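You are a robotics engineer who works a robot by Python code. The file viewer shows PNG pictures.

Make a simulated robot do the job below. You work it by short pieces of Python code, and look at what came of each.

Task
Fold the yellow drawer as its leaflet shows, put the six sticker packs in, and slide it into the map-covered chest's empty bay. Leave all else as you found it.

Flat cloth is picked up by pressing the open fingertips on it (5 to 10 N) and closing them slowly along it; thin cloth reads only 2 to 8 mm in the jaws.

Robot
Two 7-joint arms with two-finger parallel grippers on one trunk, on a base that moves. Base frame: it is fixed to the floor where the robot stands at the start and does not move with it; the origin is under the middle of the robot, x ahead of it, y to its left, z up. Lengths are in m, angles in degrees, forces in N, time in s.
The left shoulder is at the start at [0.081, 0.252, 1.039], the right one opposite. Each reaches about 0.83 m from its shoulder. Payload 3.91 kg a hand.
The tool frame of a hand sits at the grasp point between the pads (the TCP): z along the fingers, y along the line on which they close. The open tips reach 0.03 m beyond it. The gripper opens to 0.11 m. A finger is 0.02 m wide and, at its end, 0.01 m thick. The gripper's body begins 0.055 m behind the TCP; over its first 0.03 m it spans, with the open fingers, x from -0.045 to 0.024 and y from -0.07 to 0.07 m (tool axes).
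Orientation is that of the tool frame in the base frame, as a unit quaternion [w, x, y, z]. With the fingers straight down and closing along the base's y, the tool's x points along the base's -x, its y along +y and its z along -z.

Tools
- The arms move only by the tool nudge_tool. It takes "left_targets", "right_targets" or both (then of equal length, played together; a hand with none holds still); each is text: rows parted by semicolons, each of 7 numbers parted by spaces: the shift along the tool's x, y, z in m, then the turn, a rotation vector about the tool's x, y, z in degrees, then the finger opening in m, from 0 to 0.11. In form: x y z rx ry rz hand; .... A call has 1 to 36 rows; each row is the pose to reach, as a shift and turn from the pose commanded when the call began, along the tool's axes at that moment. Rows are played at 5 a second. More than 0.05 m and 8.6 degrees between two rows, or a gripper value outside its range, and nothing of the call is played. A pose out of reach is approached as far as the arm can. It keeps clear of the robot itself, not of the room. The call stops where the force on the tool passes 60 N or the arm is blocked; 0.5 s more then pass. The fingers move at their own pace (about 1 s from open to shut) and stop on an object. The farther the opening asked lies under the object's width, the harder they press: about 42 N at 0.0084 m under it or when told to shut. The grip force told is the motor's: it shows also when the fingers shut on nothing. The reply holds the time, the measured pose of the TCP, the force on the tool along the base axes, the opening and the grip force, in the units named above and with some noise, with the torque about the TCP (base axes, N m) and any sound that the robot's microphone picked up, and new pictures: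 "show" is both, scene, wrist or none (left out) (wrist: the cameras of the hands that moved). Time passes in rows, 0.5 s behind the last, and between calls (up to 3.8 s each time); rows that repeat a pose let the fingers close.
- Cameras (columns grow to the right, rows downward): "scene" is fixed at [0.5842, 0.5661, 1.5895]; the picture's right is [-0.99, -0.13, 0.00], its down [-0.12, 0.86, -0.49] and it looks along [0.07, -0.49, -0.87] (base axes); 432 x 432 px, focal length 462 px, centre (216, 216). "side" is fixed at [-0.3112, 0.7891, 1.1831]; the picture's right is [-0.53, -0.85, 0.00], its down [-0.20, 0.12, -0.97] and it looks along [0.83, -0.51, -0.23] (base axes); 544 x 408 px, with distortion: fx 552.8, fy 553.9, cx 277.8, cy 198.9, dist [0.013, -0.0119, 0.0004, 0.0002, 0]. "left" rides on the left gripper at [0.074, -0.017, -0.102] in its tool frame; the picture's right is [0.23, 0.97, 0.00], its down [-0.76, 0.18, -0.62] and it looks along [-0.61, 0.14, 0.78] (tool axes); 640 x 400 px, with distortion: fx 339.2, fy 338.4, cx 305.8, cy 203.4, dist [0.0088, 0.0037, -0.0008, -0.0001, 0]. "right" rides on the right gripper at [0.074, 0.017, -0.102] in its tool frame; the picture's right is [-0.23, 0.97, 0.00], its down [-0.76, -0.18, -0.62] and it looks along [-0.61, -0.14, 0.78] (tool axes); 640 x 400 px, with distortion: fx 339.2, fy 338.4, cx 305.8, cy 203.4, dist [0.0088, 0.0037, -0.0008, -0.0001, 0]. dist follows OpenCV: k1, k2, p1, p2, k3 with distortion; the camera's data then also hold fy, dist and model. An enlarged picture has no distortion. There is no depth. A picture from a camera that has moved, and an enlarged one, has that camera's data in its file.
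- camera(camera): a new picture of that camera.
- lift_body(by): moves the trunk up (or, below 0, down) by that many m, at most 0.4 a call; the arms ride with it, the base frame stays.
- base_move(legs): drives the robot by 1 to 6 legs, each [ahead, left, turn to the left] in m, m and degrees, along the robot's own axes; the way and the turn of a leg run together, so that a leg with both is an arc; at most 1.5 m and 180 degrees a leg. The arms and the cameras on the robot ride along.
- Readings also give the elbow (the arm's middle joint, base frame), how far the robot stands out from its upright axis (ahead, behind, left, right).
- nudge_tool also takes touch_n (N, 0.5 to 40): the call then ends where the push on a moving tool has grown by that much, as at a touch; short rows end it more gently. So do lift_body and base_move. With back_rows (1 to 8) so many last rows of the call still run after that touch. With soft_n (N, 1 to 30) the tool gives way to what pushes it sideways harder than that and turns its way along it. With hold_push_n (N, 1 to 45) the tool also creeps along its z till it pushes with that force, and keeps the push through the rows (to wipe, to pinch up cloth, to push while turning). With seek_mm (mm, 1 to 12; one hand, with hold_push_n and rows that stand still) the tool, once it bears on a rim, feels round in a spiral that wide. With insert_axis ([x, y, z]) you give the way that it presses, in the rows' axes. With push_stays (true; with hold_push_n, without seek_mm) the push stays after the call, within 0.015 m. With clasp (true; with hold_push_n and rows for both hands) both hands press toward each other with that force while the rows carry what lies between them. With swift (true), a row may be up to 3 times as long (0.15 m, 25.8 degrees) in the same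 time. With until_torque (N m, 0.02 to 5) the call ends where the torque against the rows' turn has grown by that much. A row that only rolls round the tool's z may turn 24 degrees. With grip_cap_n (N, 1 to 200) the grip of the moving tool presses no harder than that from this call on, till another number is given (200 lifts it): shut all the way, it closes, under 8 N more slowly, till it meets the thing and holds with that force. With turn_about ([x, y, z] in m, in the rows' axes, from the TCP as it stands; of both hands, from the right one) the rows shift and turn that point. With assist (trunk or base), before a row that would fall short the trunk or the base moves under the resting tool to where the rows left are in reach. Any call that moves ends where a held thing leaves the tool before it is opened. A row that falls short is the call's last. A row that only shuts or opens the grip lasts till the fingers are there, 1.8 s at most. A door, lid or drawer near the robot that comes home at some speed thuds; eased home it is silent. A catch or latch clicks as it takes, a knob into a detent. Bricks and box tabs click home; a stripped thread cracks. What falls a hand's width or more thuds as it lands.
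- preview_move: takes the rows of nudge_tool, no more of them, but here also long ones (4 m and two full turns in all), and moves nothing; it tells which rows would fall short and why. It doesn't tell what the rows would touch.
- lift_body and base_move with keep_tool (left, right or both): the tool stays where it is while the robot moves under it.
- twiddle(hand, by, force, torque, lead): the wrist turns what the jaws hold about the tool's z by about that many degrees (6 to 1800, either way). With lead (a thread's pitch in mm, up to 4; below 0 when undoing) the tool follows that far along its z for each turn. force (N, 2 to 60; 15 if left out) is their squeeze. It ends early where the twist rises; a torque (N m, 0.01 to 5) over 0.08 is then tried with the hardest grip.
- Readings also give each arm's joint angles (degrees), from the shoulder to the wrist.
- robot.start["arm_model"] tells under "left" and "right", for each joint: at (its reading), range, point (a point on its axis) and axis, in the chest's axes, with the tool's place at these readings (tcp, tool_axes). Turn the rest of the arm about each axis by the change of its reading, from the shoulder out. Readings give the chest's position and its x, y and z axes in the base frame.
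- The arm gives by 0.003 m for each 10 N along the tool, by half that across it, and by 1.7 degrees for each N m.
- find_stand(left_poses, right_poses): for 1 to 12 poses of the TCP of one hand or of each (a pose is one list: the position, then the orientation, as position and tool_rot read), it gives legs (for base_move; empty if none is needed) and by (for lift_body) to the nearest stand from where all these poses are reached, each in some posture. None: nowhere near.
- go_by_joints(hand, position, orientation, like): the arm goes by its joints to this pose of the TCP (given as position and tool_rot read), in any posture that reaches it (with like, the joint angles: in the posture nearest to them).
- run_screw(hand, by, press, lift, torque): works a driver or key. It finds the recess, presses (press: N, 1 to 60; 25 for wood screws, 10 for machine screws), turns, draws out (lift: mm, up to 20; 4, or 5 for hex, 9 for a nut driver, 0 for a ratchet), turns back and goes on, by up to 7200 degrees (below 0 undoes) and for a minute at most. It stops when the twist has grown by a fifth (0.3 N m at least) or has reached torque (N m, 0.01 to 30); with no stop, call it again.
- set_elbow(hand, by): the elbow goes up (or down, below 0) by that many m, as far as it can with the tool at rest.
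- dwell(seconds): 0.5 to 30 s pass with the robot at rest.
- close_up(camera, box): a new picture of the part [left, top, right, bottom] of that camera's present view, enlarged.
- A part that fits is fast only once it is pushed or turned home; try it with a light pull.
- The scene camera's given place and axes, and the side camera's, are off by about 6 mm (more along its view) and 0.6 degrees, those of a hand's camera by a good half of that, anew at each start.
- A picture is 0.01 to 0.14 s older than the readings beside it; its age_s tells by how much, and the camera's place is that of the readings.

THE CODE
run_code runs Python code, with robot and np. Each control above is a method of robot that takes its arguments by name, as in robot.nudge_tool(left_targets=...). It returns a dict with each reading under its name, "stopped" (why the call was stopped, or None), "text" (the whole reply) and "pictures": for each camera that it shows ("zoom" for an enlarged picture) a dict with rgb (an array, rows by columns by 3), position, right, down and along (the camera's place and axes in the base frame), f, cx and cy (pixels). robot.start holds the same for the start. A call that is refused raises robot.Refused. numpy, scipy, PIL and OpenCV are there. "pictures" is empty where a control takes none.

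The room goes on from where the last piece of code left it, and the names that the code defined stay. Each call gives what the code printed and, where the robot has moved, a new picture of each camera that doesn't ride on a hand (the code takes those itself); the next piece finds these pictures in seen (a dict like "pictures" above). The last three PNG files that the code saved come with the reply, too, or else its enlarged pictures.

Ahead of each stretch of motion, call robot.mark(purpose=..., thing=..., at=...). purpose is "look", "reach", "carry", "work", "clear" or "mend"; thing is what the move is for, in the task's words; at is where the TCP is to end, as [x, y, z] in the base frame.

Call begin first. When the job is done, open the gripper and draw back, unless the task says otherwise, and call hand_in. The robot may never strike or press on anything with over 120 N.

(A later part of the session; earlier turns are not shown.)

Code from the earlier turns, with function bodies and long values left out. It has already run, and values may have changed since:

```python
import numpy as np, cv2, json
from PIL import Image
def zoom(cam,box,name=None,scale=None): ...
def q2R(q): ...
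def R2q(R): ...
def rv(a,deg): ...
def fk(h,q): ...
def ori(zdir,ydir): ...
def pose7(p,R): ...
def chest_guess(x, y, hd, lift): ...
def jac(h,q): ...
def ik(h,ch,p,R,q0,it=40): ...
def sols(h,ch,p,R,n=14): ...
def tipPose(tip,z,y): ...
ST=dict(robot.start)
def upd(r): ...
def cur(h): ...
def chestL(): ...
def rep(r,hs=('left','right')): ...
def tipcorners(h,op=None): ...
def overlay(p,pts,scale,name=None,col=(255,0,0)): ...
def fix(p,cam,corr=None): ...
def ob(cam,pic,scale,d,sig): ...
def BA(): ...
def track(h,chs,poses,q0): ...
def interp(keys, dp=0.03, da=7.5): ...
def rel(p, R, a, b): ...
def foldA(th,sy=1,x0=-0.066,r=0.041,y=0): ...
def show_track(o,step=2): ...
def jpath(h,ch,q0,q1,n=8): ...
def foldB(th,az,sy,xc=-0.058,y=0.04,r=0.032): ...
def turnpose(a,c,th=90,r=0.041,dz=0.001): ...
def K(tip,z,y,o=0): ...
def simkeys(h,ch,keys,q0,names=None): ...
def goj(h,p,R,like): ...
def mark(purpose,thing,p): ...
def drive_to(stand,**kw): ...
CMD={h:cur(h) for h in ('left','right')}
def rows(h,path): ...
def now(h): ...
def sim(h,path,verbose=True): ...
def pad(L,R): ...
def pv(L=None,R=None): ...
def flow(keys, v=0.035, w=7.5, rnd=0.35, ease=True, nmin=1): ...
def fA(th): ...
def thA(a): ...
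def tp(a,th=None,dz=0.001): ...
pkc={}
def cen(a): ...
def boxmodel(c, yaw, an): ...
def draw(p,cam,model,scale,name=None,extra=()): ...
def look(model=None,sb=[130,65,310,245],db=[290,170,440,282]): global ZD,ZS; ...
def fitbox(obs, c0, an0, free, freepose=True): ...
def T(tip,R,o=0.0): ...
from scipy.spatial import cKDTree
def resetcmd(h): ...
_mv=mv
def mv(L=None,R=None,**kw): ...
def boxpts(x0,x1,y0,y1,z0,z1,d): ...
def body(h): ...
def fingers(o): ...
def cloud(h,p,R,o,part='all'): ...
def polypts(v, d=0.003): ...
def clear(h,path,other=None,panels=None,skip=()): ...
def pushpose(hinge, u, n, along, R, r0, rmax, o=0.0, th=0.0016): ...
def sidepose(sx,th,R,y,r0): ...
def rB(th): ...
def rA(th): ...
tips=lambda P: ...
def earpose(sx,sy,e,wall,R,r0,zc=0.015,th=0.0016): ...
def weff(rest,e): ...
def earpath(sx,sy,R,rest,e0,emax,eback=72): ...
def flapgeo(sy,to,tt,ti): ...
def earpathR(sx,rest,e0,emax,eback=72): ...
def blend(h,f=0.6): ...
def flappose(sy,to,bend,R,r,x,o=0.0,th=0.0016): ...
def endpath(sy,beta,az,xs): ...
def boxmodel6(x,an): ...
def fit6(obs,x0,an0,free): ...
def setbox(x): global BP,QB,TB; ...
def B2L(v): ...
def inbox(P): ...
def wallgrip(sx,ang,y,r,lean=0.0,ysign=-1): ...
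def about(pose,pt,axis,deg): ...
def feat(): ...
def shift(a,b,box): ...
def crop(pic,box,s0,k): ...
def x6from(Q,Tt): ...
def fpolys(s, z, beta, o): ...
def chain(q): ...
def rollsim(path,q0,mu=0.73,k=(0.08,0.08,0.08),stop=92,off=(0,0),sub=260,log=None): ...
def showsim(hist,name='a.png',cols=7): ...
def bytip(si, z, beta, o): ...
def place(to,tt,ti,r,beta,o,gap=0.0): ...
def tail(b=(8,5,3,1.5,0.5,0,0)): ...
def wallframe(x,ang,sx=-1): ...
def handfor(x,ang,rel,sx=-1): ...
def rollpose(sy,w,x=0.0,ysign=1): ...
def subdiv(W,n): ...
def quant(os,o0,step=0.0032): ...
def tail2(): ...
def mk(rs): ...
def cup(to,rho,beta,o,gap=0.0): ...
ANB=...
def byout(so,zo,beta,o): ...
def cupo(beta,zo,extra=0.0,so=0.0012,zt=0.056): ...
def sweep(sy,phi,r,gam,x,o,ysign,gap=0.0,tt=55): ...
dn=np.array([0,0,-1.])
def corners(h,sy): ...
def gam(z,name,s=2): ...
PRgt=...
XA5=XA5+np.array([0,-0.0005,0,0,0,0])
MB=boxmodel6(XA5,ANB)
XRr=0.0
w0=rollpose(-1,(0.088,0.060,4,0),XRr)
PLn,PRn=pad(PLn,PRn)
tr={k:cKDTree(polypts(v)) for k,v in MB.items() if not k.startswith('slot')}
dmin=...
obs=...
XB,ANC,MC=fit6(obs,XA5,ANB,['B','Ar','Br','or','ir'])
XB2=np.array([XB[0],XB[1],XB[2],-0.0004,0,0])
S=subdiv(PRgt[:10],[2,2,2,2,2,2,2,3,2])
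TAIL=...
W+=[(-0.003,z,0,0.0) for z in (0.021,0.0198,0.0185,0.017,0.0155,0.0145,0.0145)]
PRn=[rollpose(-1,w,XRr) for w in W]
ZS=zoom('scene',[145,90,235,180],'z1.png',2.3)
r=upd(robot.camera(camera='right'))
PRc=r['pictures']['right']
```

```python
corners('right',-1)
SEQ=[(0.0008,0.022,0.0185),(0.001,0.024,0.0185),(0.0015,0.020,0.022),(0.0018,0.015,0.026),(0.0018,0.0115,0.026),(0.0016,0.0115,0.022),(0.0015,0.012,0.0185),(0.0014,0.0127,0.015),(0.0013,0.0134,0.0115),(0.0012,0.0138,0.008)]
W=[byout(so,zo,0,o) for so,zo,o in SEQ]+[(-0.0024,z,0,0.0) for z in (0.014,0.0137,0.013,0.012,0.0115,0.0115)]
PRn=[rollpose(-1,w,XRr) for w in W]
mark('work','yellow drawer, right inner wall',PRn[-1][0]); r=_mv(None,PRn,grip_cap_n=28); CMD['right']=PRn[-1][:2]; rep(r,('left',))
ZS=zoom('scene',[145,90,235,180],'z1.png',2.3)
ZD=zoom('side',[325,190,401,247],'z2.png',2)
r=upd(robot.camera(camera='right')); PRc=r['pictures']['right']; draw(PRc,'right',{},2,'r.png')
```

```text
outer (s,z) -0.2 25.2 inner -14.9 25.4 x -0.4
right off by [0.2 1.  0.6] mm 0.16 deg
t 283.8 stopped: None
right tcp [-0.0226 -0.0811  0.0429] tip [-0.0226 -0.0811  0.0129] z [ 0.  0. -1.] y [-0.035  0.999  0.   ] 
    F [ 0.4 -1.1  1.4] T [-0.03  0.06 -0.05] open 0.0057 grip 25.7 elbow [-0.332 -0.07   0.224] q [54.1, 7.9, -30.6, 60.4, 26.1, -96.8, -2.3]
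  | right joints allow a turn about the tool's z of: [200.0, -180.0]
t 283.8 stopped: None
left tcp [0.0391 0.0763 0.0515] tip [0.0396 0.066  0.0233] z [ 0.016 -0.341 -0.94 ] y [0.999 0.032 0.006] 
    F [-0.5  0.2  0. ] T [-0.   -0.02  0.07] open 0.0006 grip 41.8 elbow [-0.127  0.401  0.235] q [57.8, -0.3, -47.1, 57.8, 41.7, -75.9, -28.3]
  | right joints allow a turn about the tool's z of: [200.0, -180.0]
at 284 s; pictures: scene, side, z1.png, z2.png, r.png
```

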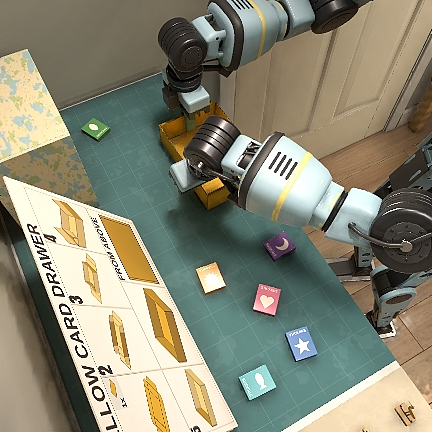

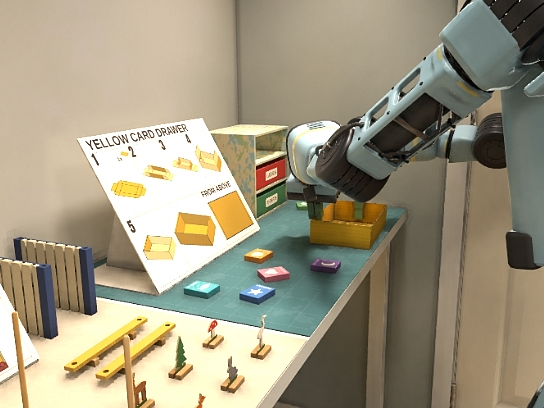

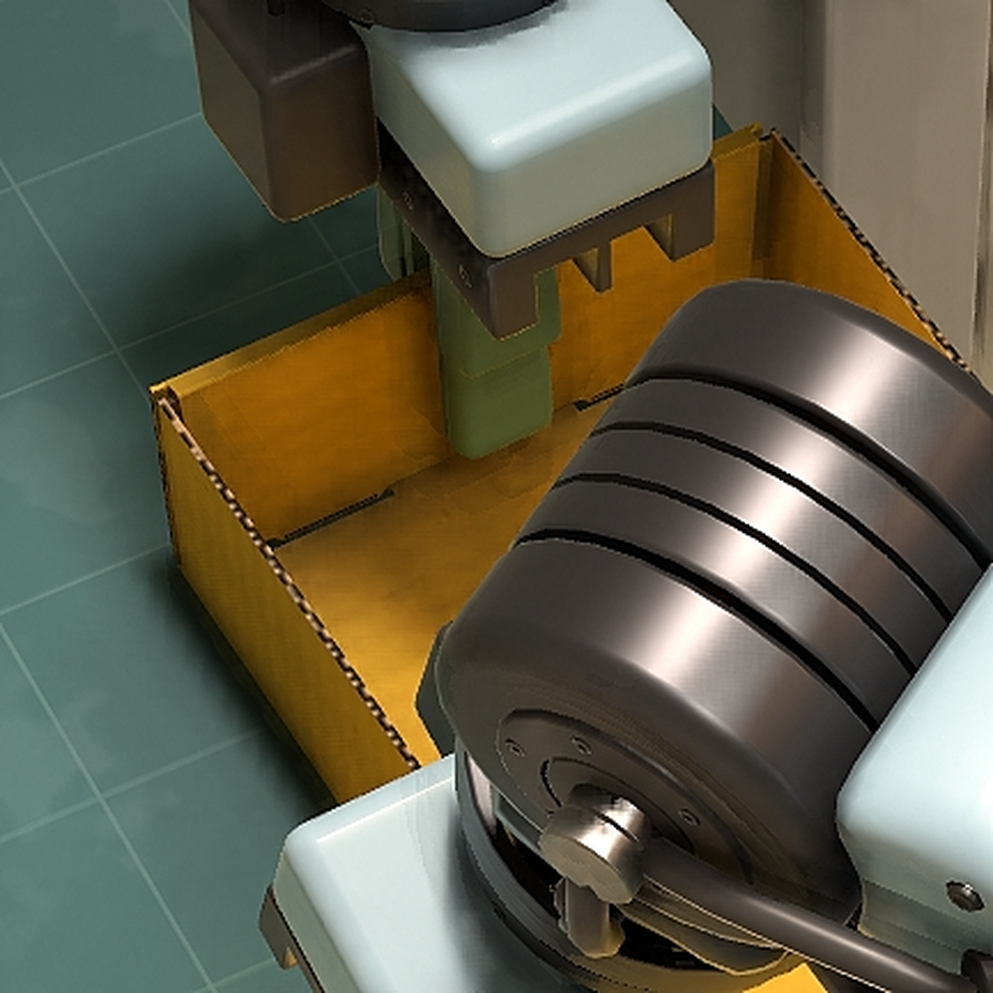

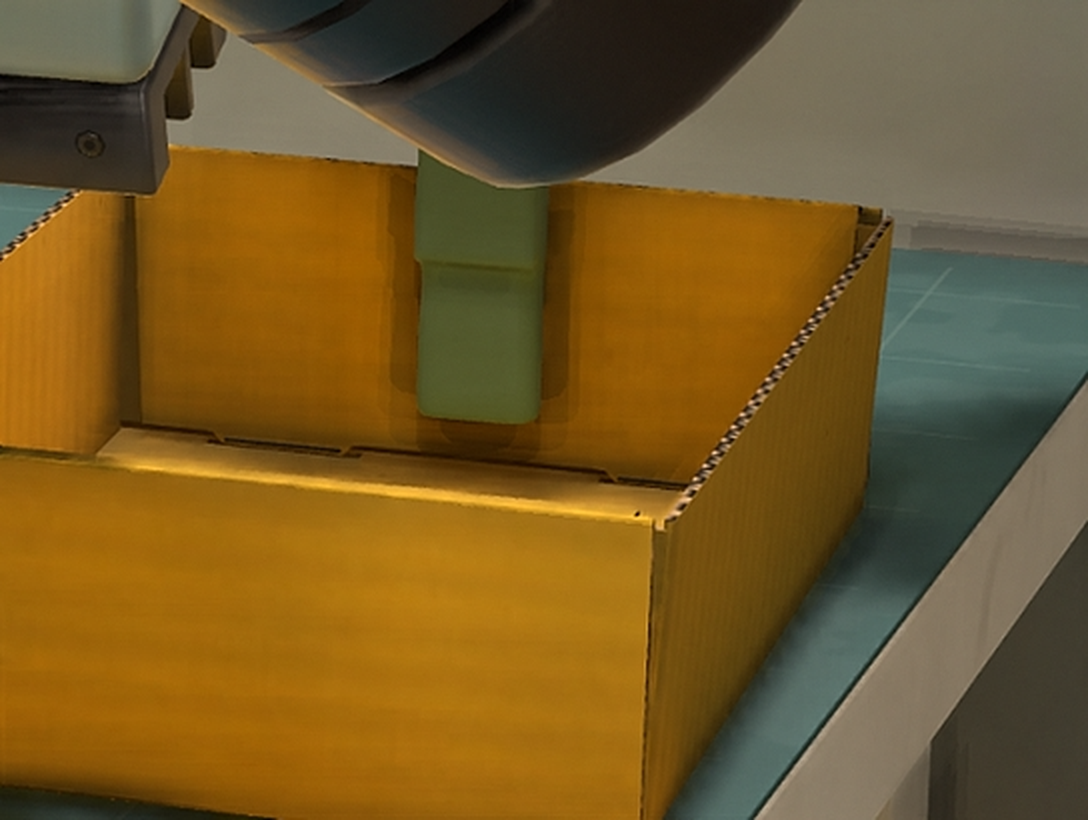

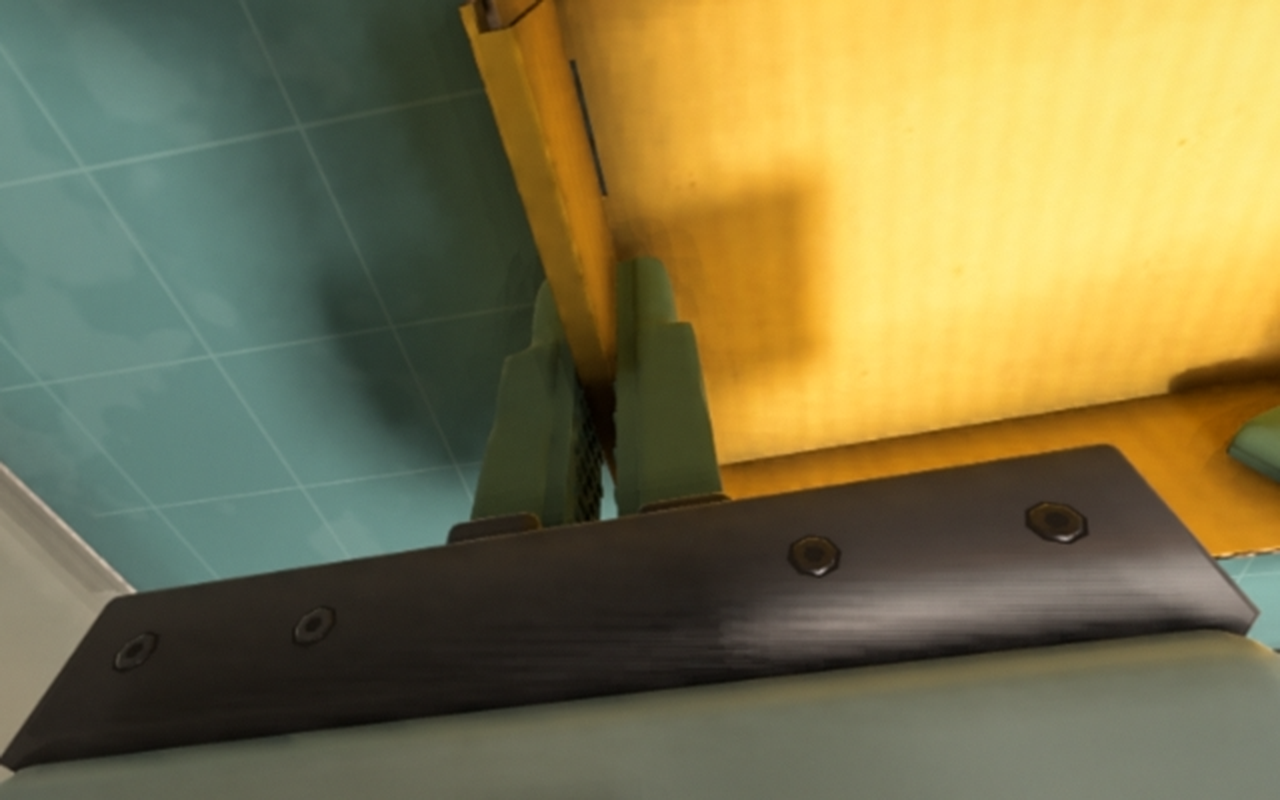

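```python
p,R,o=now('right')
PRn=[(p+dn*d,R,0.0) for d in (0.001,0.003,0.005,0.007,0.009,0.0105,0.0105)]
mark('work','yellow drawer, right inner wall',p+dn*0.004); r=_mv(None,PRn,grip_cap_n=11); CMD['right']=PRn[-1][:2]; rep(r,('left',))
ZS=zoom('scene',[155,115,205,165],'z1.png',2.3)
ZD=zoom('side',[325,190,401,247],'z2.png',2)
e7=zoom('right',[210,0,350,100]); gam(e7,'r.png',2)
```

```text
(cmd reset to measured)
right off by [0.2 1.4 8.7] mm 0.17 deg
t 285.6 stopped: None
right tcp [-0.0225 -0.0807  0.0405] tip [-0.0224 -0.0807  0.0105] z [ 0.002  0.001 -1.   ] y [-0.039  0.999  0.001] 
    F [-4.4  1.  19.1] T [ 0.07 -0.    0.04] open 0.0066 grip 13.5 elbow [-0.33  -0.066  0.225] q [54.2, 7.6, -30.6, 59.2, 26.0, -95.8, -2.7]
  | right joints allow a turn about the tool's z of: [200.0, -180.0]
  | heard: click, click
t 285.6 stopped: None
left tcp [0.0381 0.0764 0.0504] tip [0.0386 0.0663 0.0222] z [ 0.015 -0.337 -0.941] y [0.999 0.035 0.003] 
    F [ 2.6 -2.9 -1.8] T [0.18 0.06 0.12] open 0.0006 grip 42.1 elbow [-0.126  0.4    0.234] q [57.9, -0.5, -47.2, 57.2, 41.6, -75.9, -28.3]
  | right joints allow a turn about the tool's z of: [200.0, -180.0]
  | heard: click, click
at 286 s; pictures: scene, side, z1.png, z2.png, r.png
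```

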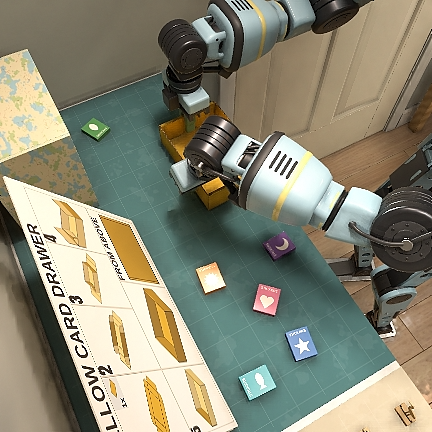

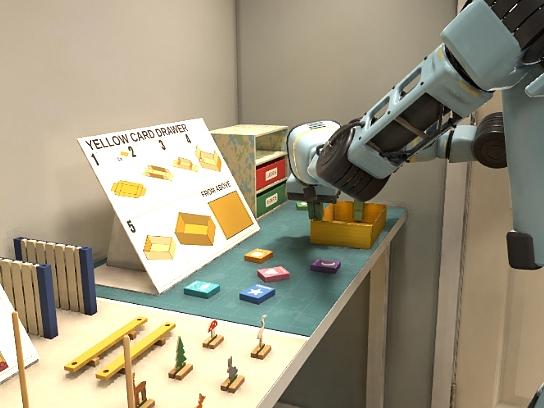

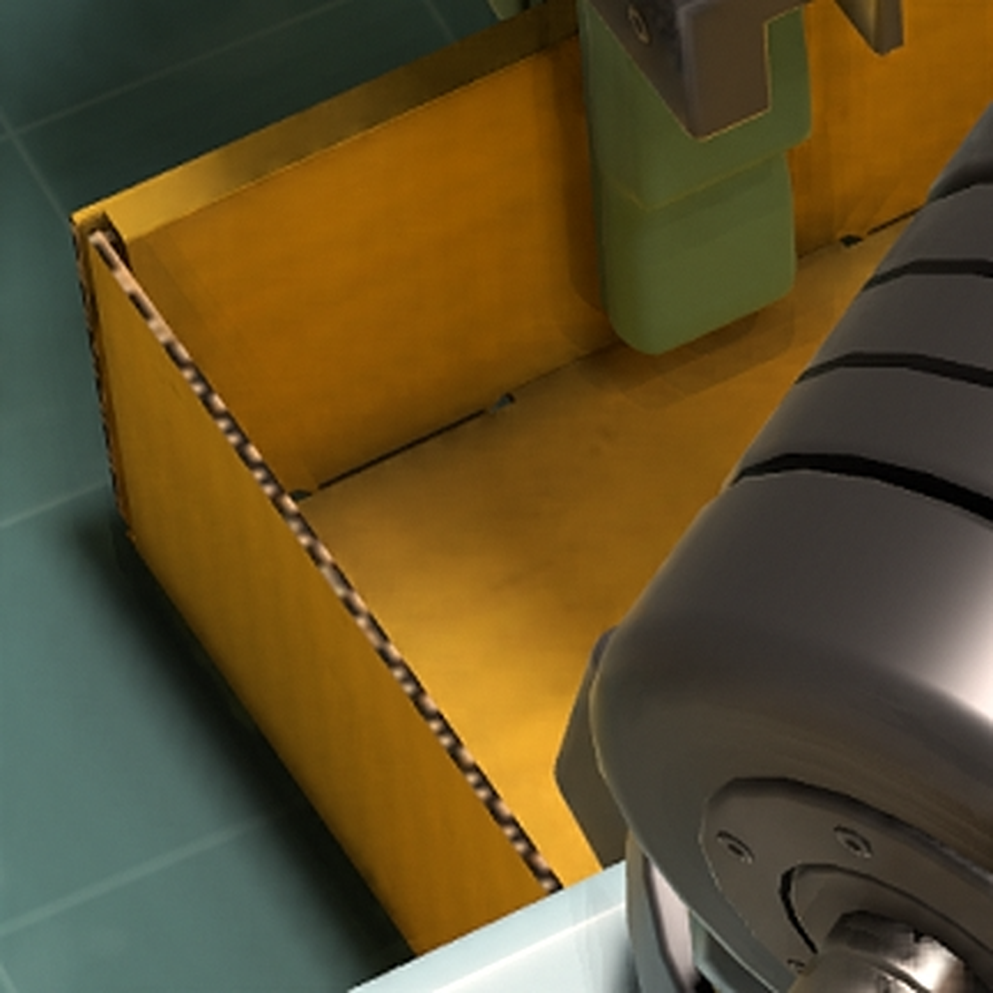

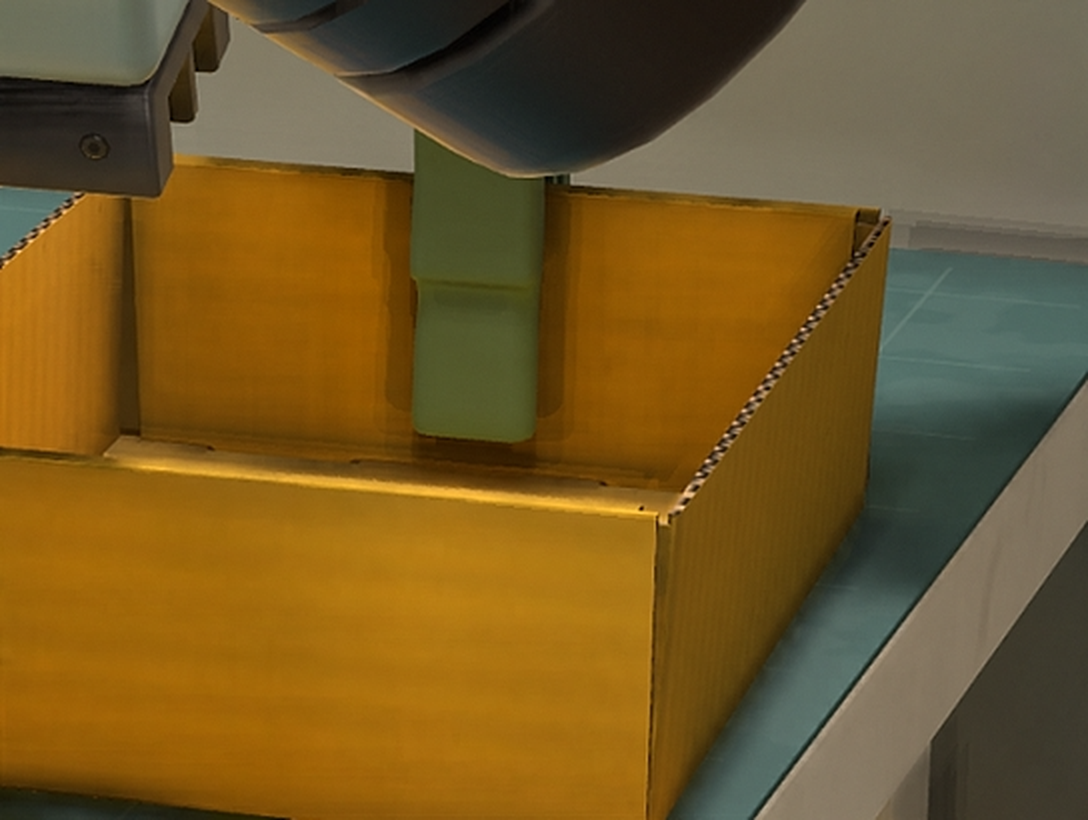

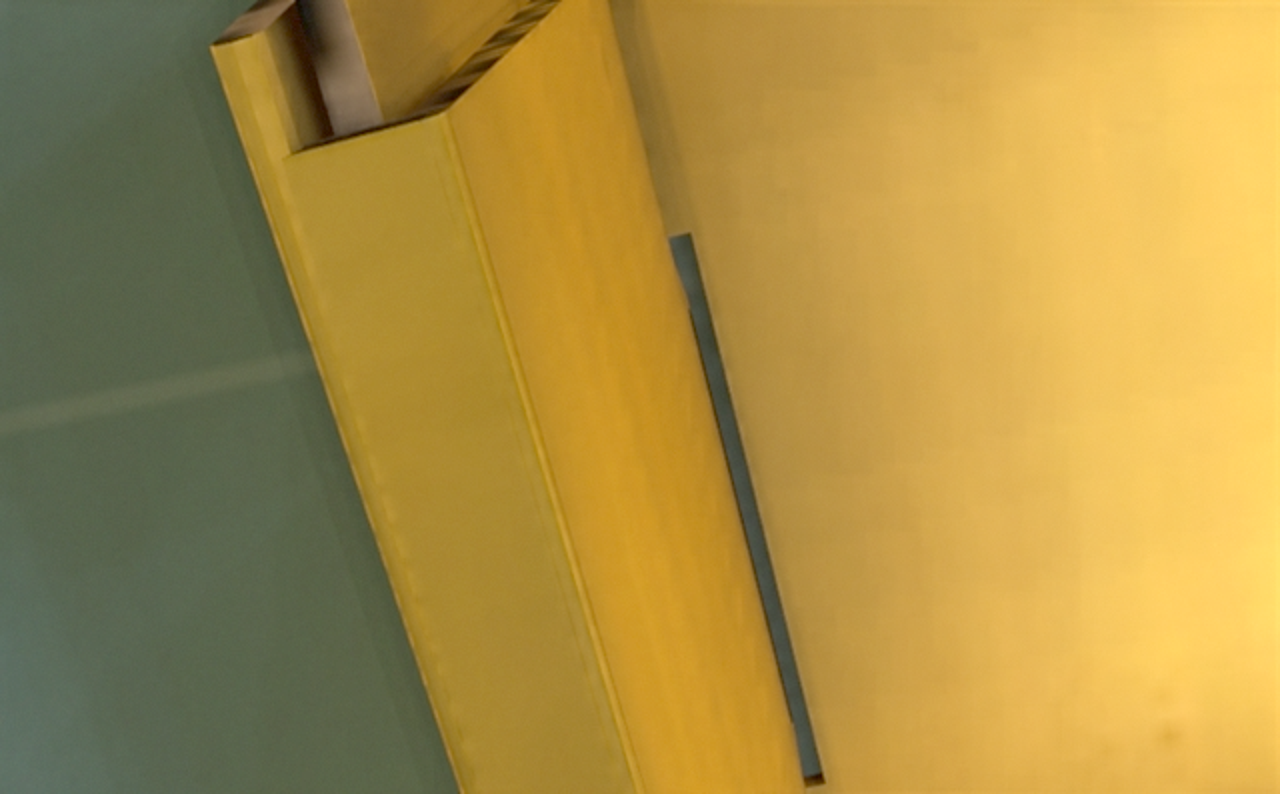

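```python
print([k for k in ST if 'hear' in k])
p,R,o=now('right'); pm,Rm=cur('right')
PRn=[(p-dn*0.004,R,0.0),(p-dn*0.008,R,0.018),(p-dn*0.012,R,0.018),(p-dn*0.024,R,0.018),(p-dn*0.042,R,0.018),(p-dn*0.058,R,0.018),(p-dn*0.066,R,0.018)]
mark('clear','yellow drawer, right end wall',PRn[-1][0]); r=_mv(None,PRn,grip_cap_n=200); rep(r,('left',))
ZS=zoom('scene',[155,115,205,165],'z1.png',2.3)
ZD=zoom('side',[305,195,395,262],'z2.png',2)
r=upd(robot.camera(camera='right')); PRc=r['pictures']['right']; draw(PRc,'right',{},2,'r.png')
```

```text
['heard']
right off by [ 1.3 -0.7 -1.3] mm 0.23 deg
t 287.4 stopped: None
right tcp [-0.0215 -0.0828  0.0965] tip [-0.0214 -0.0829  0.0665] z [ 0.004 -0.001 -1.   ] y [-0.039  0.999 -0.001] 
    F [ 0.  -1.1 -0.5] T [-0.01 -0.02 -0.01] open 0.0182 grip 0.0 elbow [-0.328 -0.076  0.233] q [56.1, 8.9, -29.2, 67.1, 27.3, -104.8, -0.8]
  | right joints allow a turn about the tool's z of: [200.0, -190.0]
t 287.4 stopped: None
left tcp [0.0377 0.0754 0.0513] tip [0.0382 0.0652 0.0231] z [ 0.016 -0.341 -0.94 ] y [1.    0.031 0.006] 
    F [-0.4 -0.8 -0.3] T [ 0.02  0.02 -0.01] open 0.0006 grip 41.7 elbow [-0.132  0.398  0.236] q [57.8, -0.3, -47.1, 57.9, 41.7, -75.9, -28.4]
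  | right joints allow a turn about the tool's z of: [200.0, -190.0]
at 287 s; pictures: scene, side, z1.png, z2.png, r.png
```

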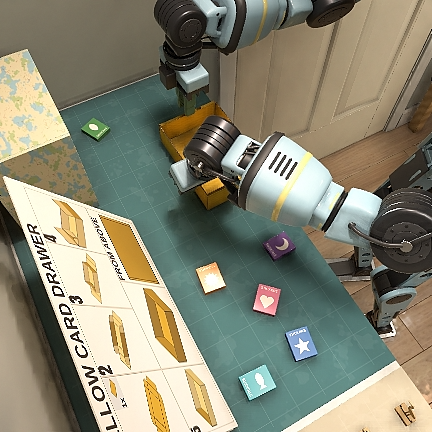

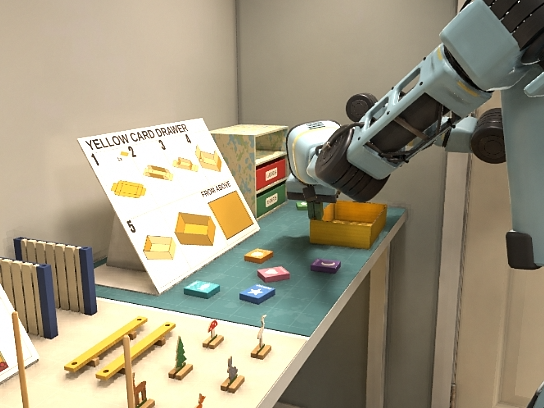

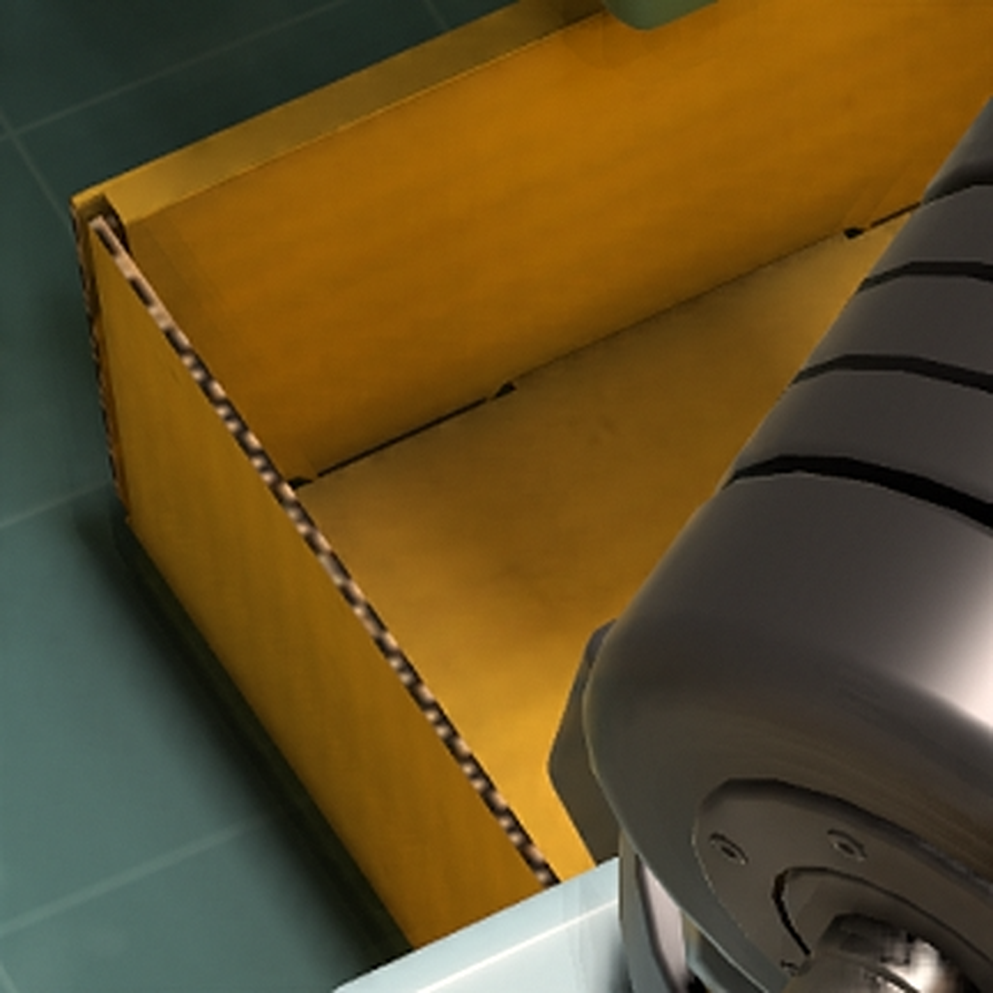

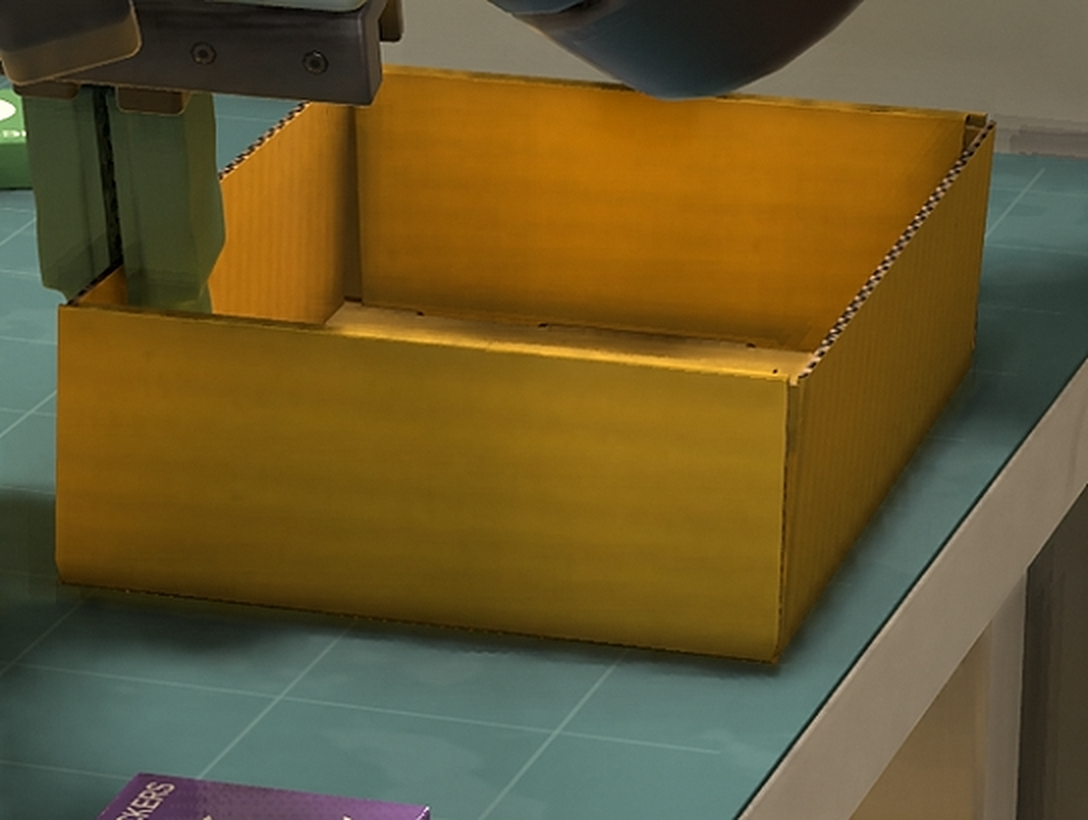

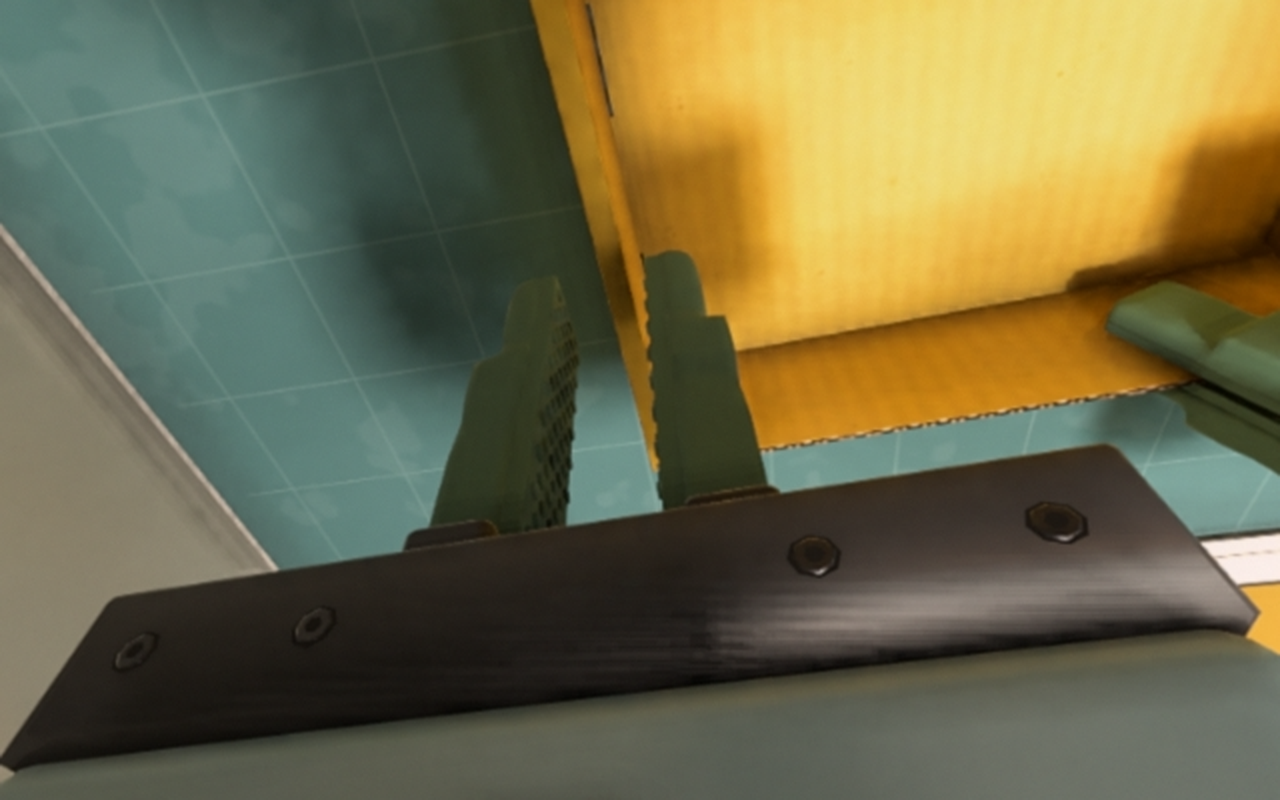

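```python
import inspect
a=robot.camera(camera='scene')['pictures']['scene']; b=robot.camera(camera='side')['pictures']['side']
Image.fromarray(a['rgb']).resize((864,864),Image.LANCZOS).save('s1.png')
Image.fromarray(b['rgb']).resize((1088,816),Image.LANCZOS).save('s2.png')
c=robot.camera(camera='right')['pictures']['right']; d=robot.camera(camera='left')['pictures']['left']
Image.fromarray(np.vstack([c['rgb'],d['rgb']])).resize((960,1200),Image.LANCZOS).save('s3.png')
print(pkc)
```

```text
{'green': array([[ 0.151 , -0.2063,  0.0107],
       [ 0.1289, -0.1623,  0.0107],
       [ 0.1639, -0.1447,  0.0107],
       [ 0.1857, -0.1888,  0.0107]]), 'purple': array([[-0.0654,  0.2378,  0.0107],
       [-0.0659,  0.2763,  0.0107],
       [-0.0174,  0.2777,  0.0107],
       [-0.016 ,  0.2389,  0.0107]]), 'orange': array([[0.1196, 0.225 , 0.0107],
       [0.0801, 0.2307, 0.0107],
       [0.0868, 0.2793, 0.0107],
       [0.1256, 0.2736, 0.0107]]), 'pink': array([[0.0319, 0.3052, 0.0107],
       [0.0036, 0.3326, 0.0107],
       [0.0388, 0.3684, 0.0107],
       [0.0671, 0.3402, 0.0107]]), 'blue': array([[0.0397, 0.4028, 0.0107],
       [0.0022, 0.4109, 0.0107],
       [0.0114, 0.4591, 0.0107],
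       [0.0488, 0.4514, 0.0107]]), 'teal': array([[0.1459, 0.4272, 0.0107],
       [0.0977, 0.4314, 0.0107],
       [0.0999, 0.47  , 0.0107],
       [0.1481, 0.466 , 0.0107]])}
at 287 s; pictures: s1.png, s2.png, s3.png
```

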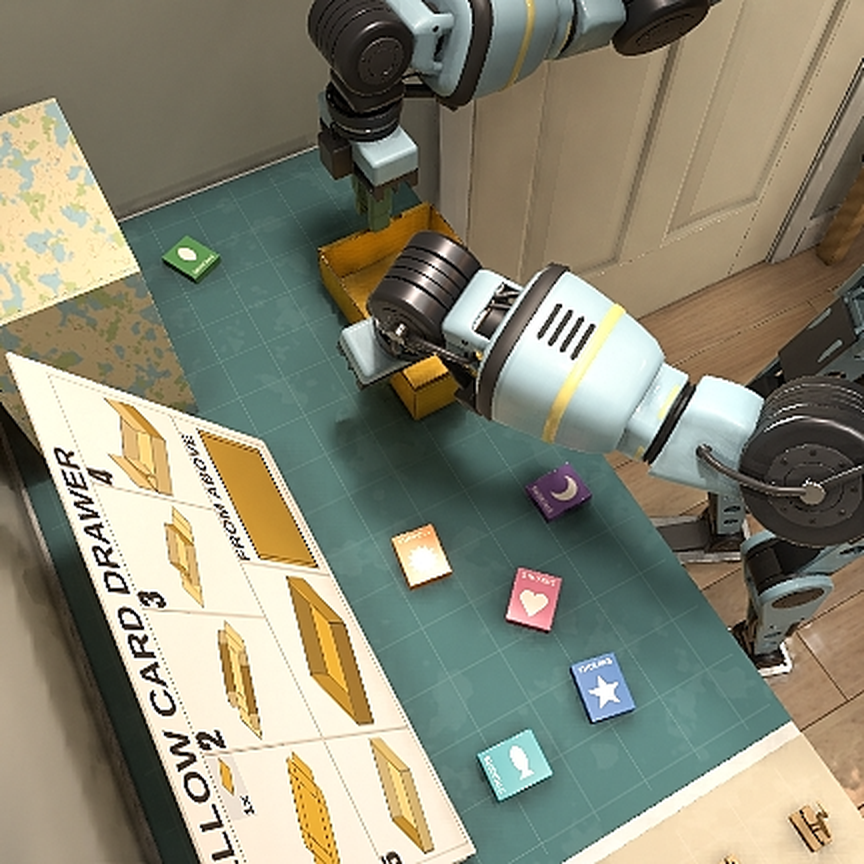

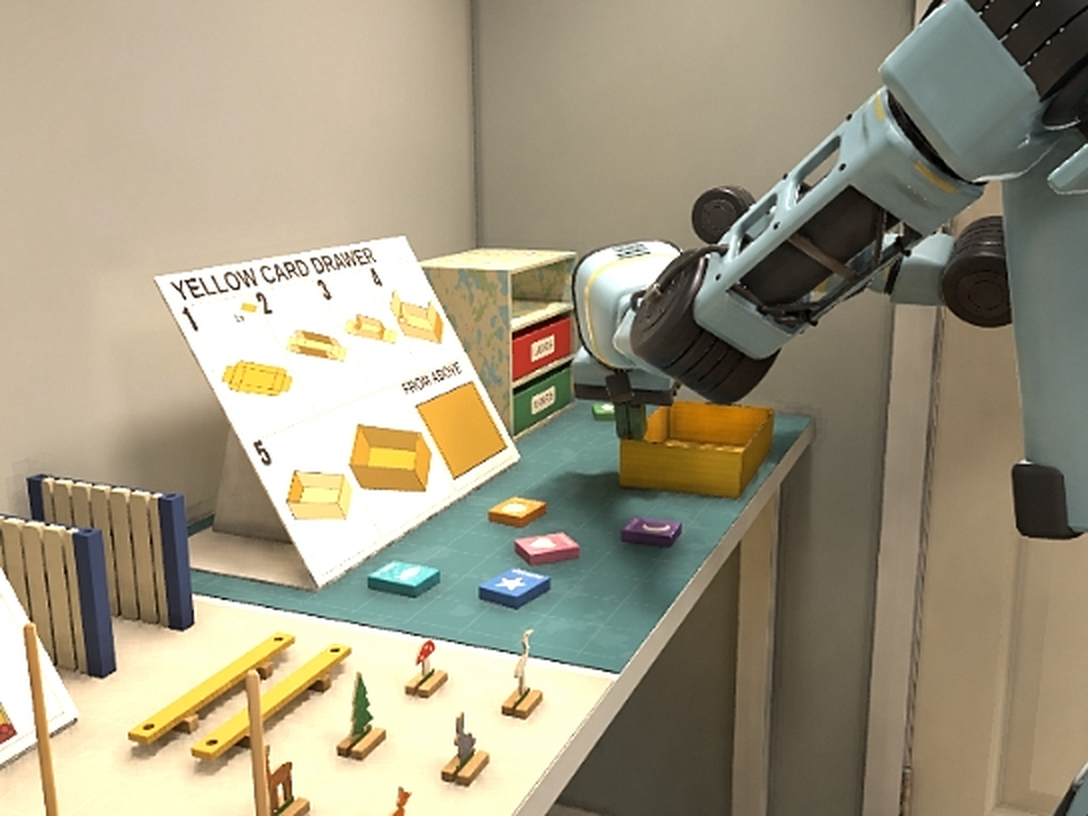

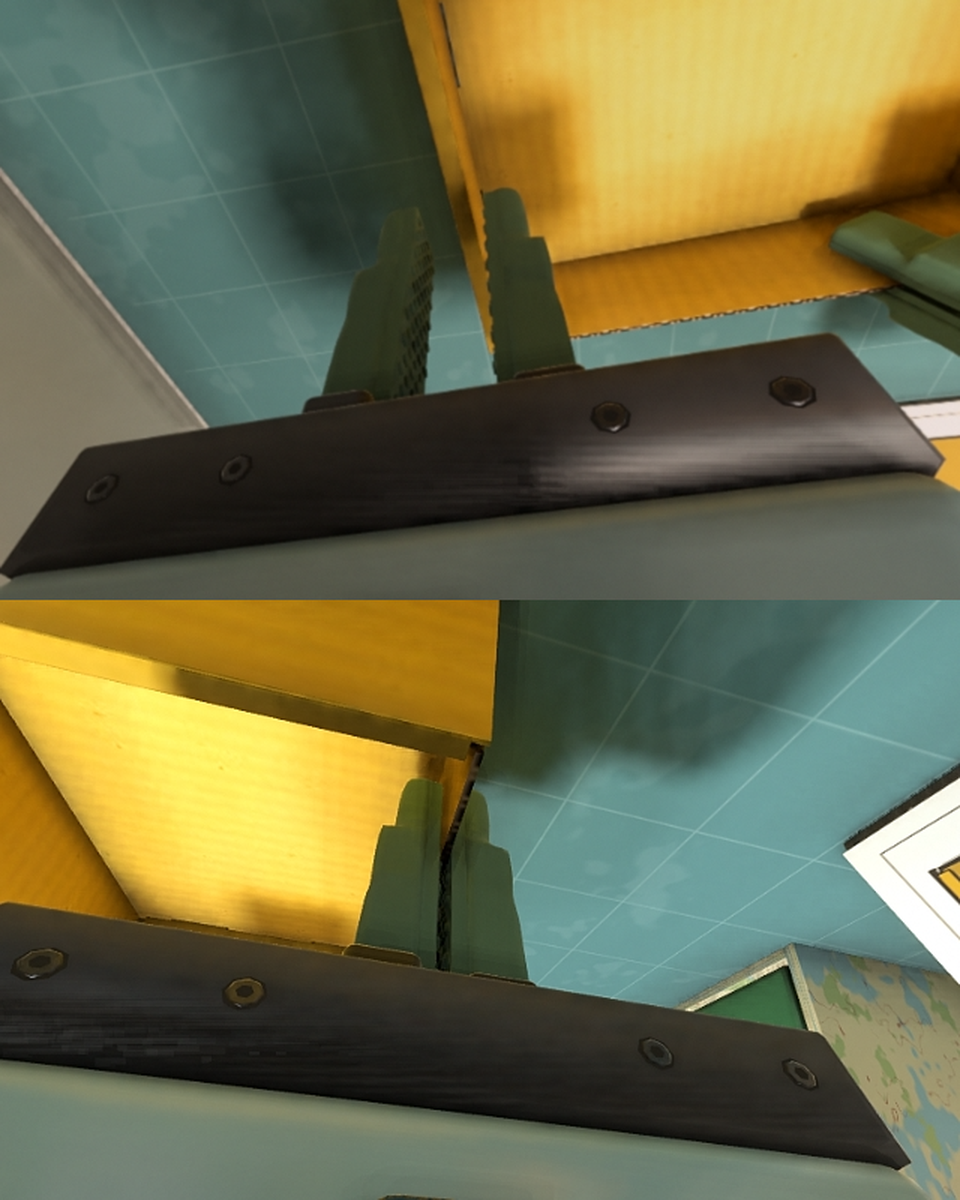

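```python
setbox(XB2)
pL,RL,_=now('left')
tip0=pL+0.03*RL[:,2]
w1=T(tip0,RL,0.016)
w2=T(tip0-0.048*RL[:,2],RL,0.018)
w3=rollpose(1,(-0.003,0.072,0,0.022),0.0)
keys=[w1,w2,w3]
P=[w1]+flow(keys,v=0.035,w=8)
print(len(P),[ (p+0.03*R[:,2]).round(3) for p,R,o in P])
os_=quant([r[2] for r in P],0.0); print(os_)
P=[(r[0],r[1],o) for r,o in zip(P,os_)]
pv(L=P)
AN2=dict(ANC); AN2.update({'or':90,'tr':90,'ir':90,'B':88}); MC2=boxmodel6(XB2,AN2)
clear('left',P[3:],panels=MC2)
print(ST['left_joint angles'],ST['right_joint angles'])
print([ (j['range']) for j in robot.start['arm_model']['left']['joints']] if 'joints' in robot.start['arm_model']['left'] else robot.start['arm_model']['left'].keys())
```

```text
15 [array([0.038, 0.066, 0.023]), array([0.038, 0.072, 0.041]), array([0.036, 0.082, 0.067]), array([0.031, 0.085, 0.069]), array([0.026, 0.088, 0.069]), array([0.021, 0.09 , 0.069]), array([0.015, 0.093, 0.07 ]), array([0.01 , 0.096, 0.07 ]), array([0.004, 0.099, 0.07 ]), array([-0.002,  0.102,  0.071]), array([-0.008,  0.104,  0.071]), array([-0.014,  0.107,  0.072]), array([-0.021,  0.11 ,  0.072]), array([-0.027,  0.112,  0.073]), array([-0.03 ,  0.113,  0.073])]
[0.016, 0.016, 0.016, 0.016, 0.016, 0.016, 0.01943587431808881, 0.01943587431808881, 0.01943587431808881, 0.01943587431808881, 0.01943587431808881, 0.01943587431808881, 0.01943587431808881, 0.01943587431808881, 0.01943587431808881]
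sim left 15 rows; end q [  50.   -9.  -35.   74.   16. -111.   64.] maxerr 0.0001 elbow y min 0.371 wrist y min 0.113 end elbow [-0.18  0.37  0.21]
preview: every row is in reach
clearance {'hand': 0.052, 'table': 0.025, 'base': 0.023, 'A': 0.001, 'Al': 0.015, 'ol': 0.013, 'tl': 0.012, 'il': 0.012}
[57.8, -0.3, -47.1, 57.9, 41.7, -75.9, -28.4] [56.1, 8.9, -29.2, 67.1, 27.3, -104.8, -0.8]
dict_keys(['at', 'range', 'point', 'axis', 'slides', 'tcp', 'tool_axes'])
at 287 s; pictures: scene, side
```

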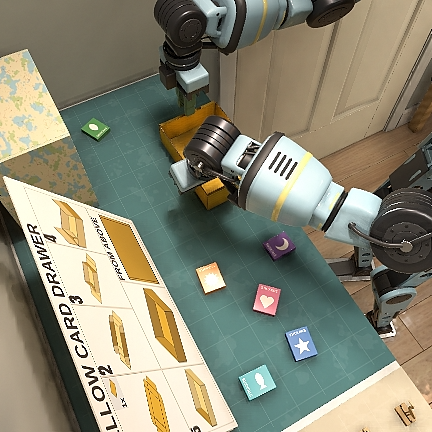

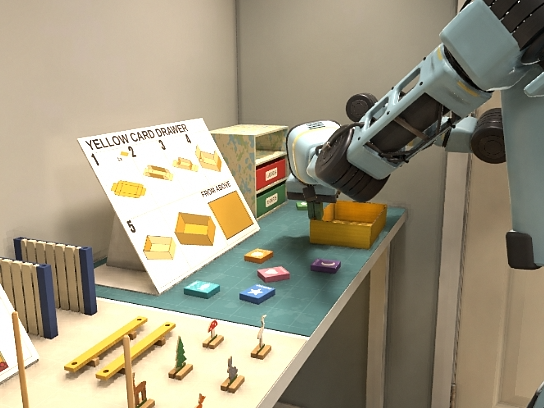

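```python
P=[(r[0],r[1],0.016 if i<5 else 0.022) for i,r in enumerate(P)]
mark('reach',"the yellow drawer's left end wall",P[-1][0])
r=mv(L=P)
d=robot.camera(camera='left')['pictures']['left']
draw(d,'left',{},1.6,'z0.png')
look(MC2)
```

```text
left off by [-0.2  1.5  0.3] mm 0.58 deg
t 291.1 stopped: None
left tcp [-0.0303  0.1148  0.1031] tip [-0.0302  0.1147  0.0731] z [ 0.005 -0.006 -1.   ] y [-0.045  0.999 -0.006] 
    F [-0.2 -0.9 -0.1] T [ 0.01 -0.05  0.01] open 0.0219 grip 0.1 elbow [-0.185  0.367  0.206] q [48.8, -9.7, -34.2, 75.0, 15.0, -111.2, 63.2]
  | left joints allow a turn about the tool's z of: [260.0, -20.0]
at 291 s; pictures: scene, side, z0.png, z1.png, z2.png
```

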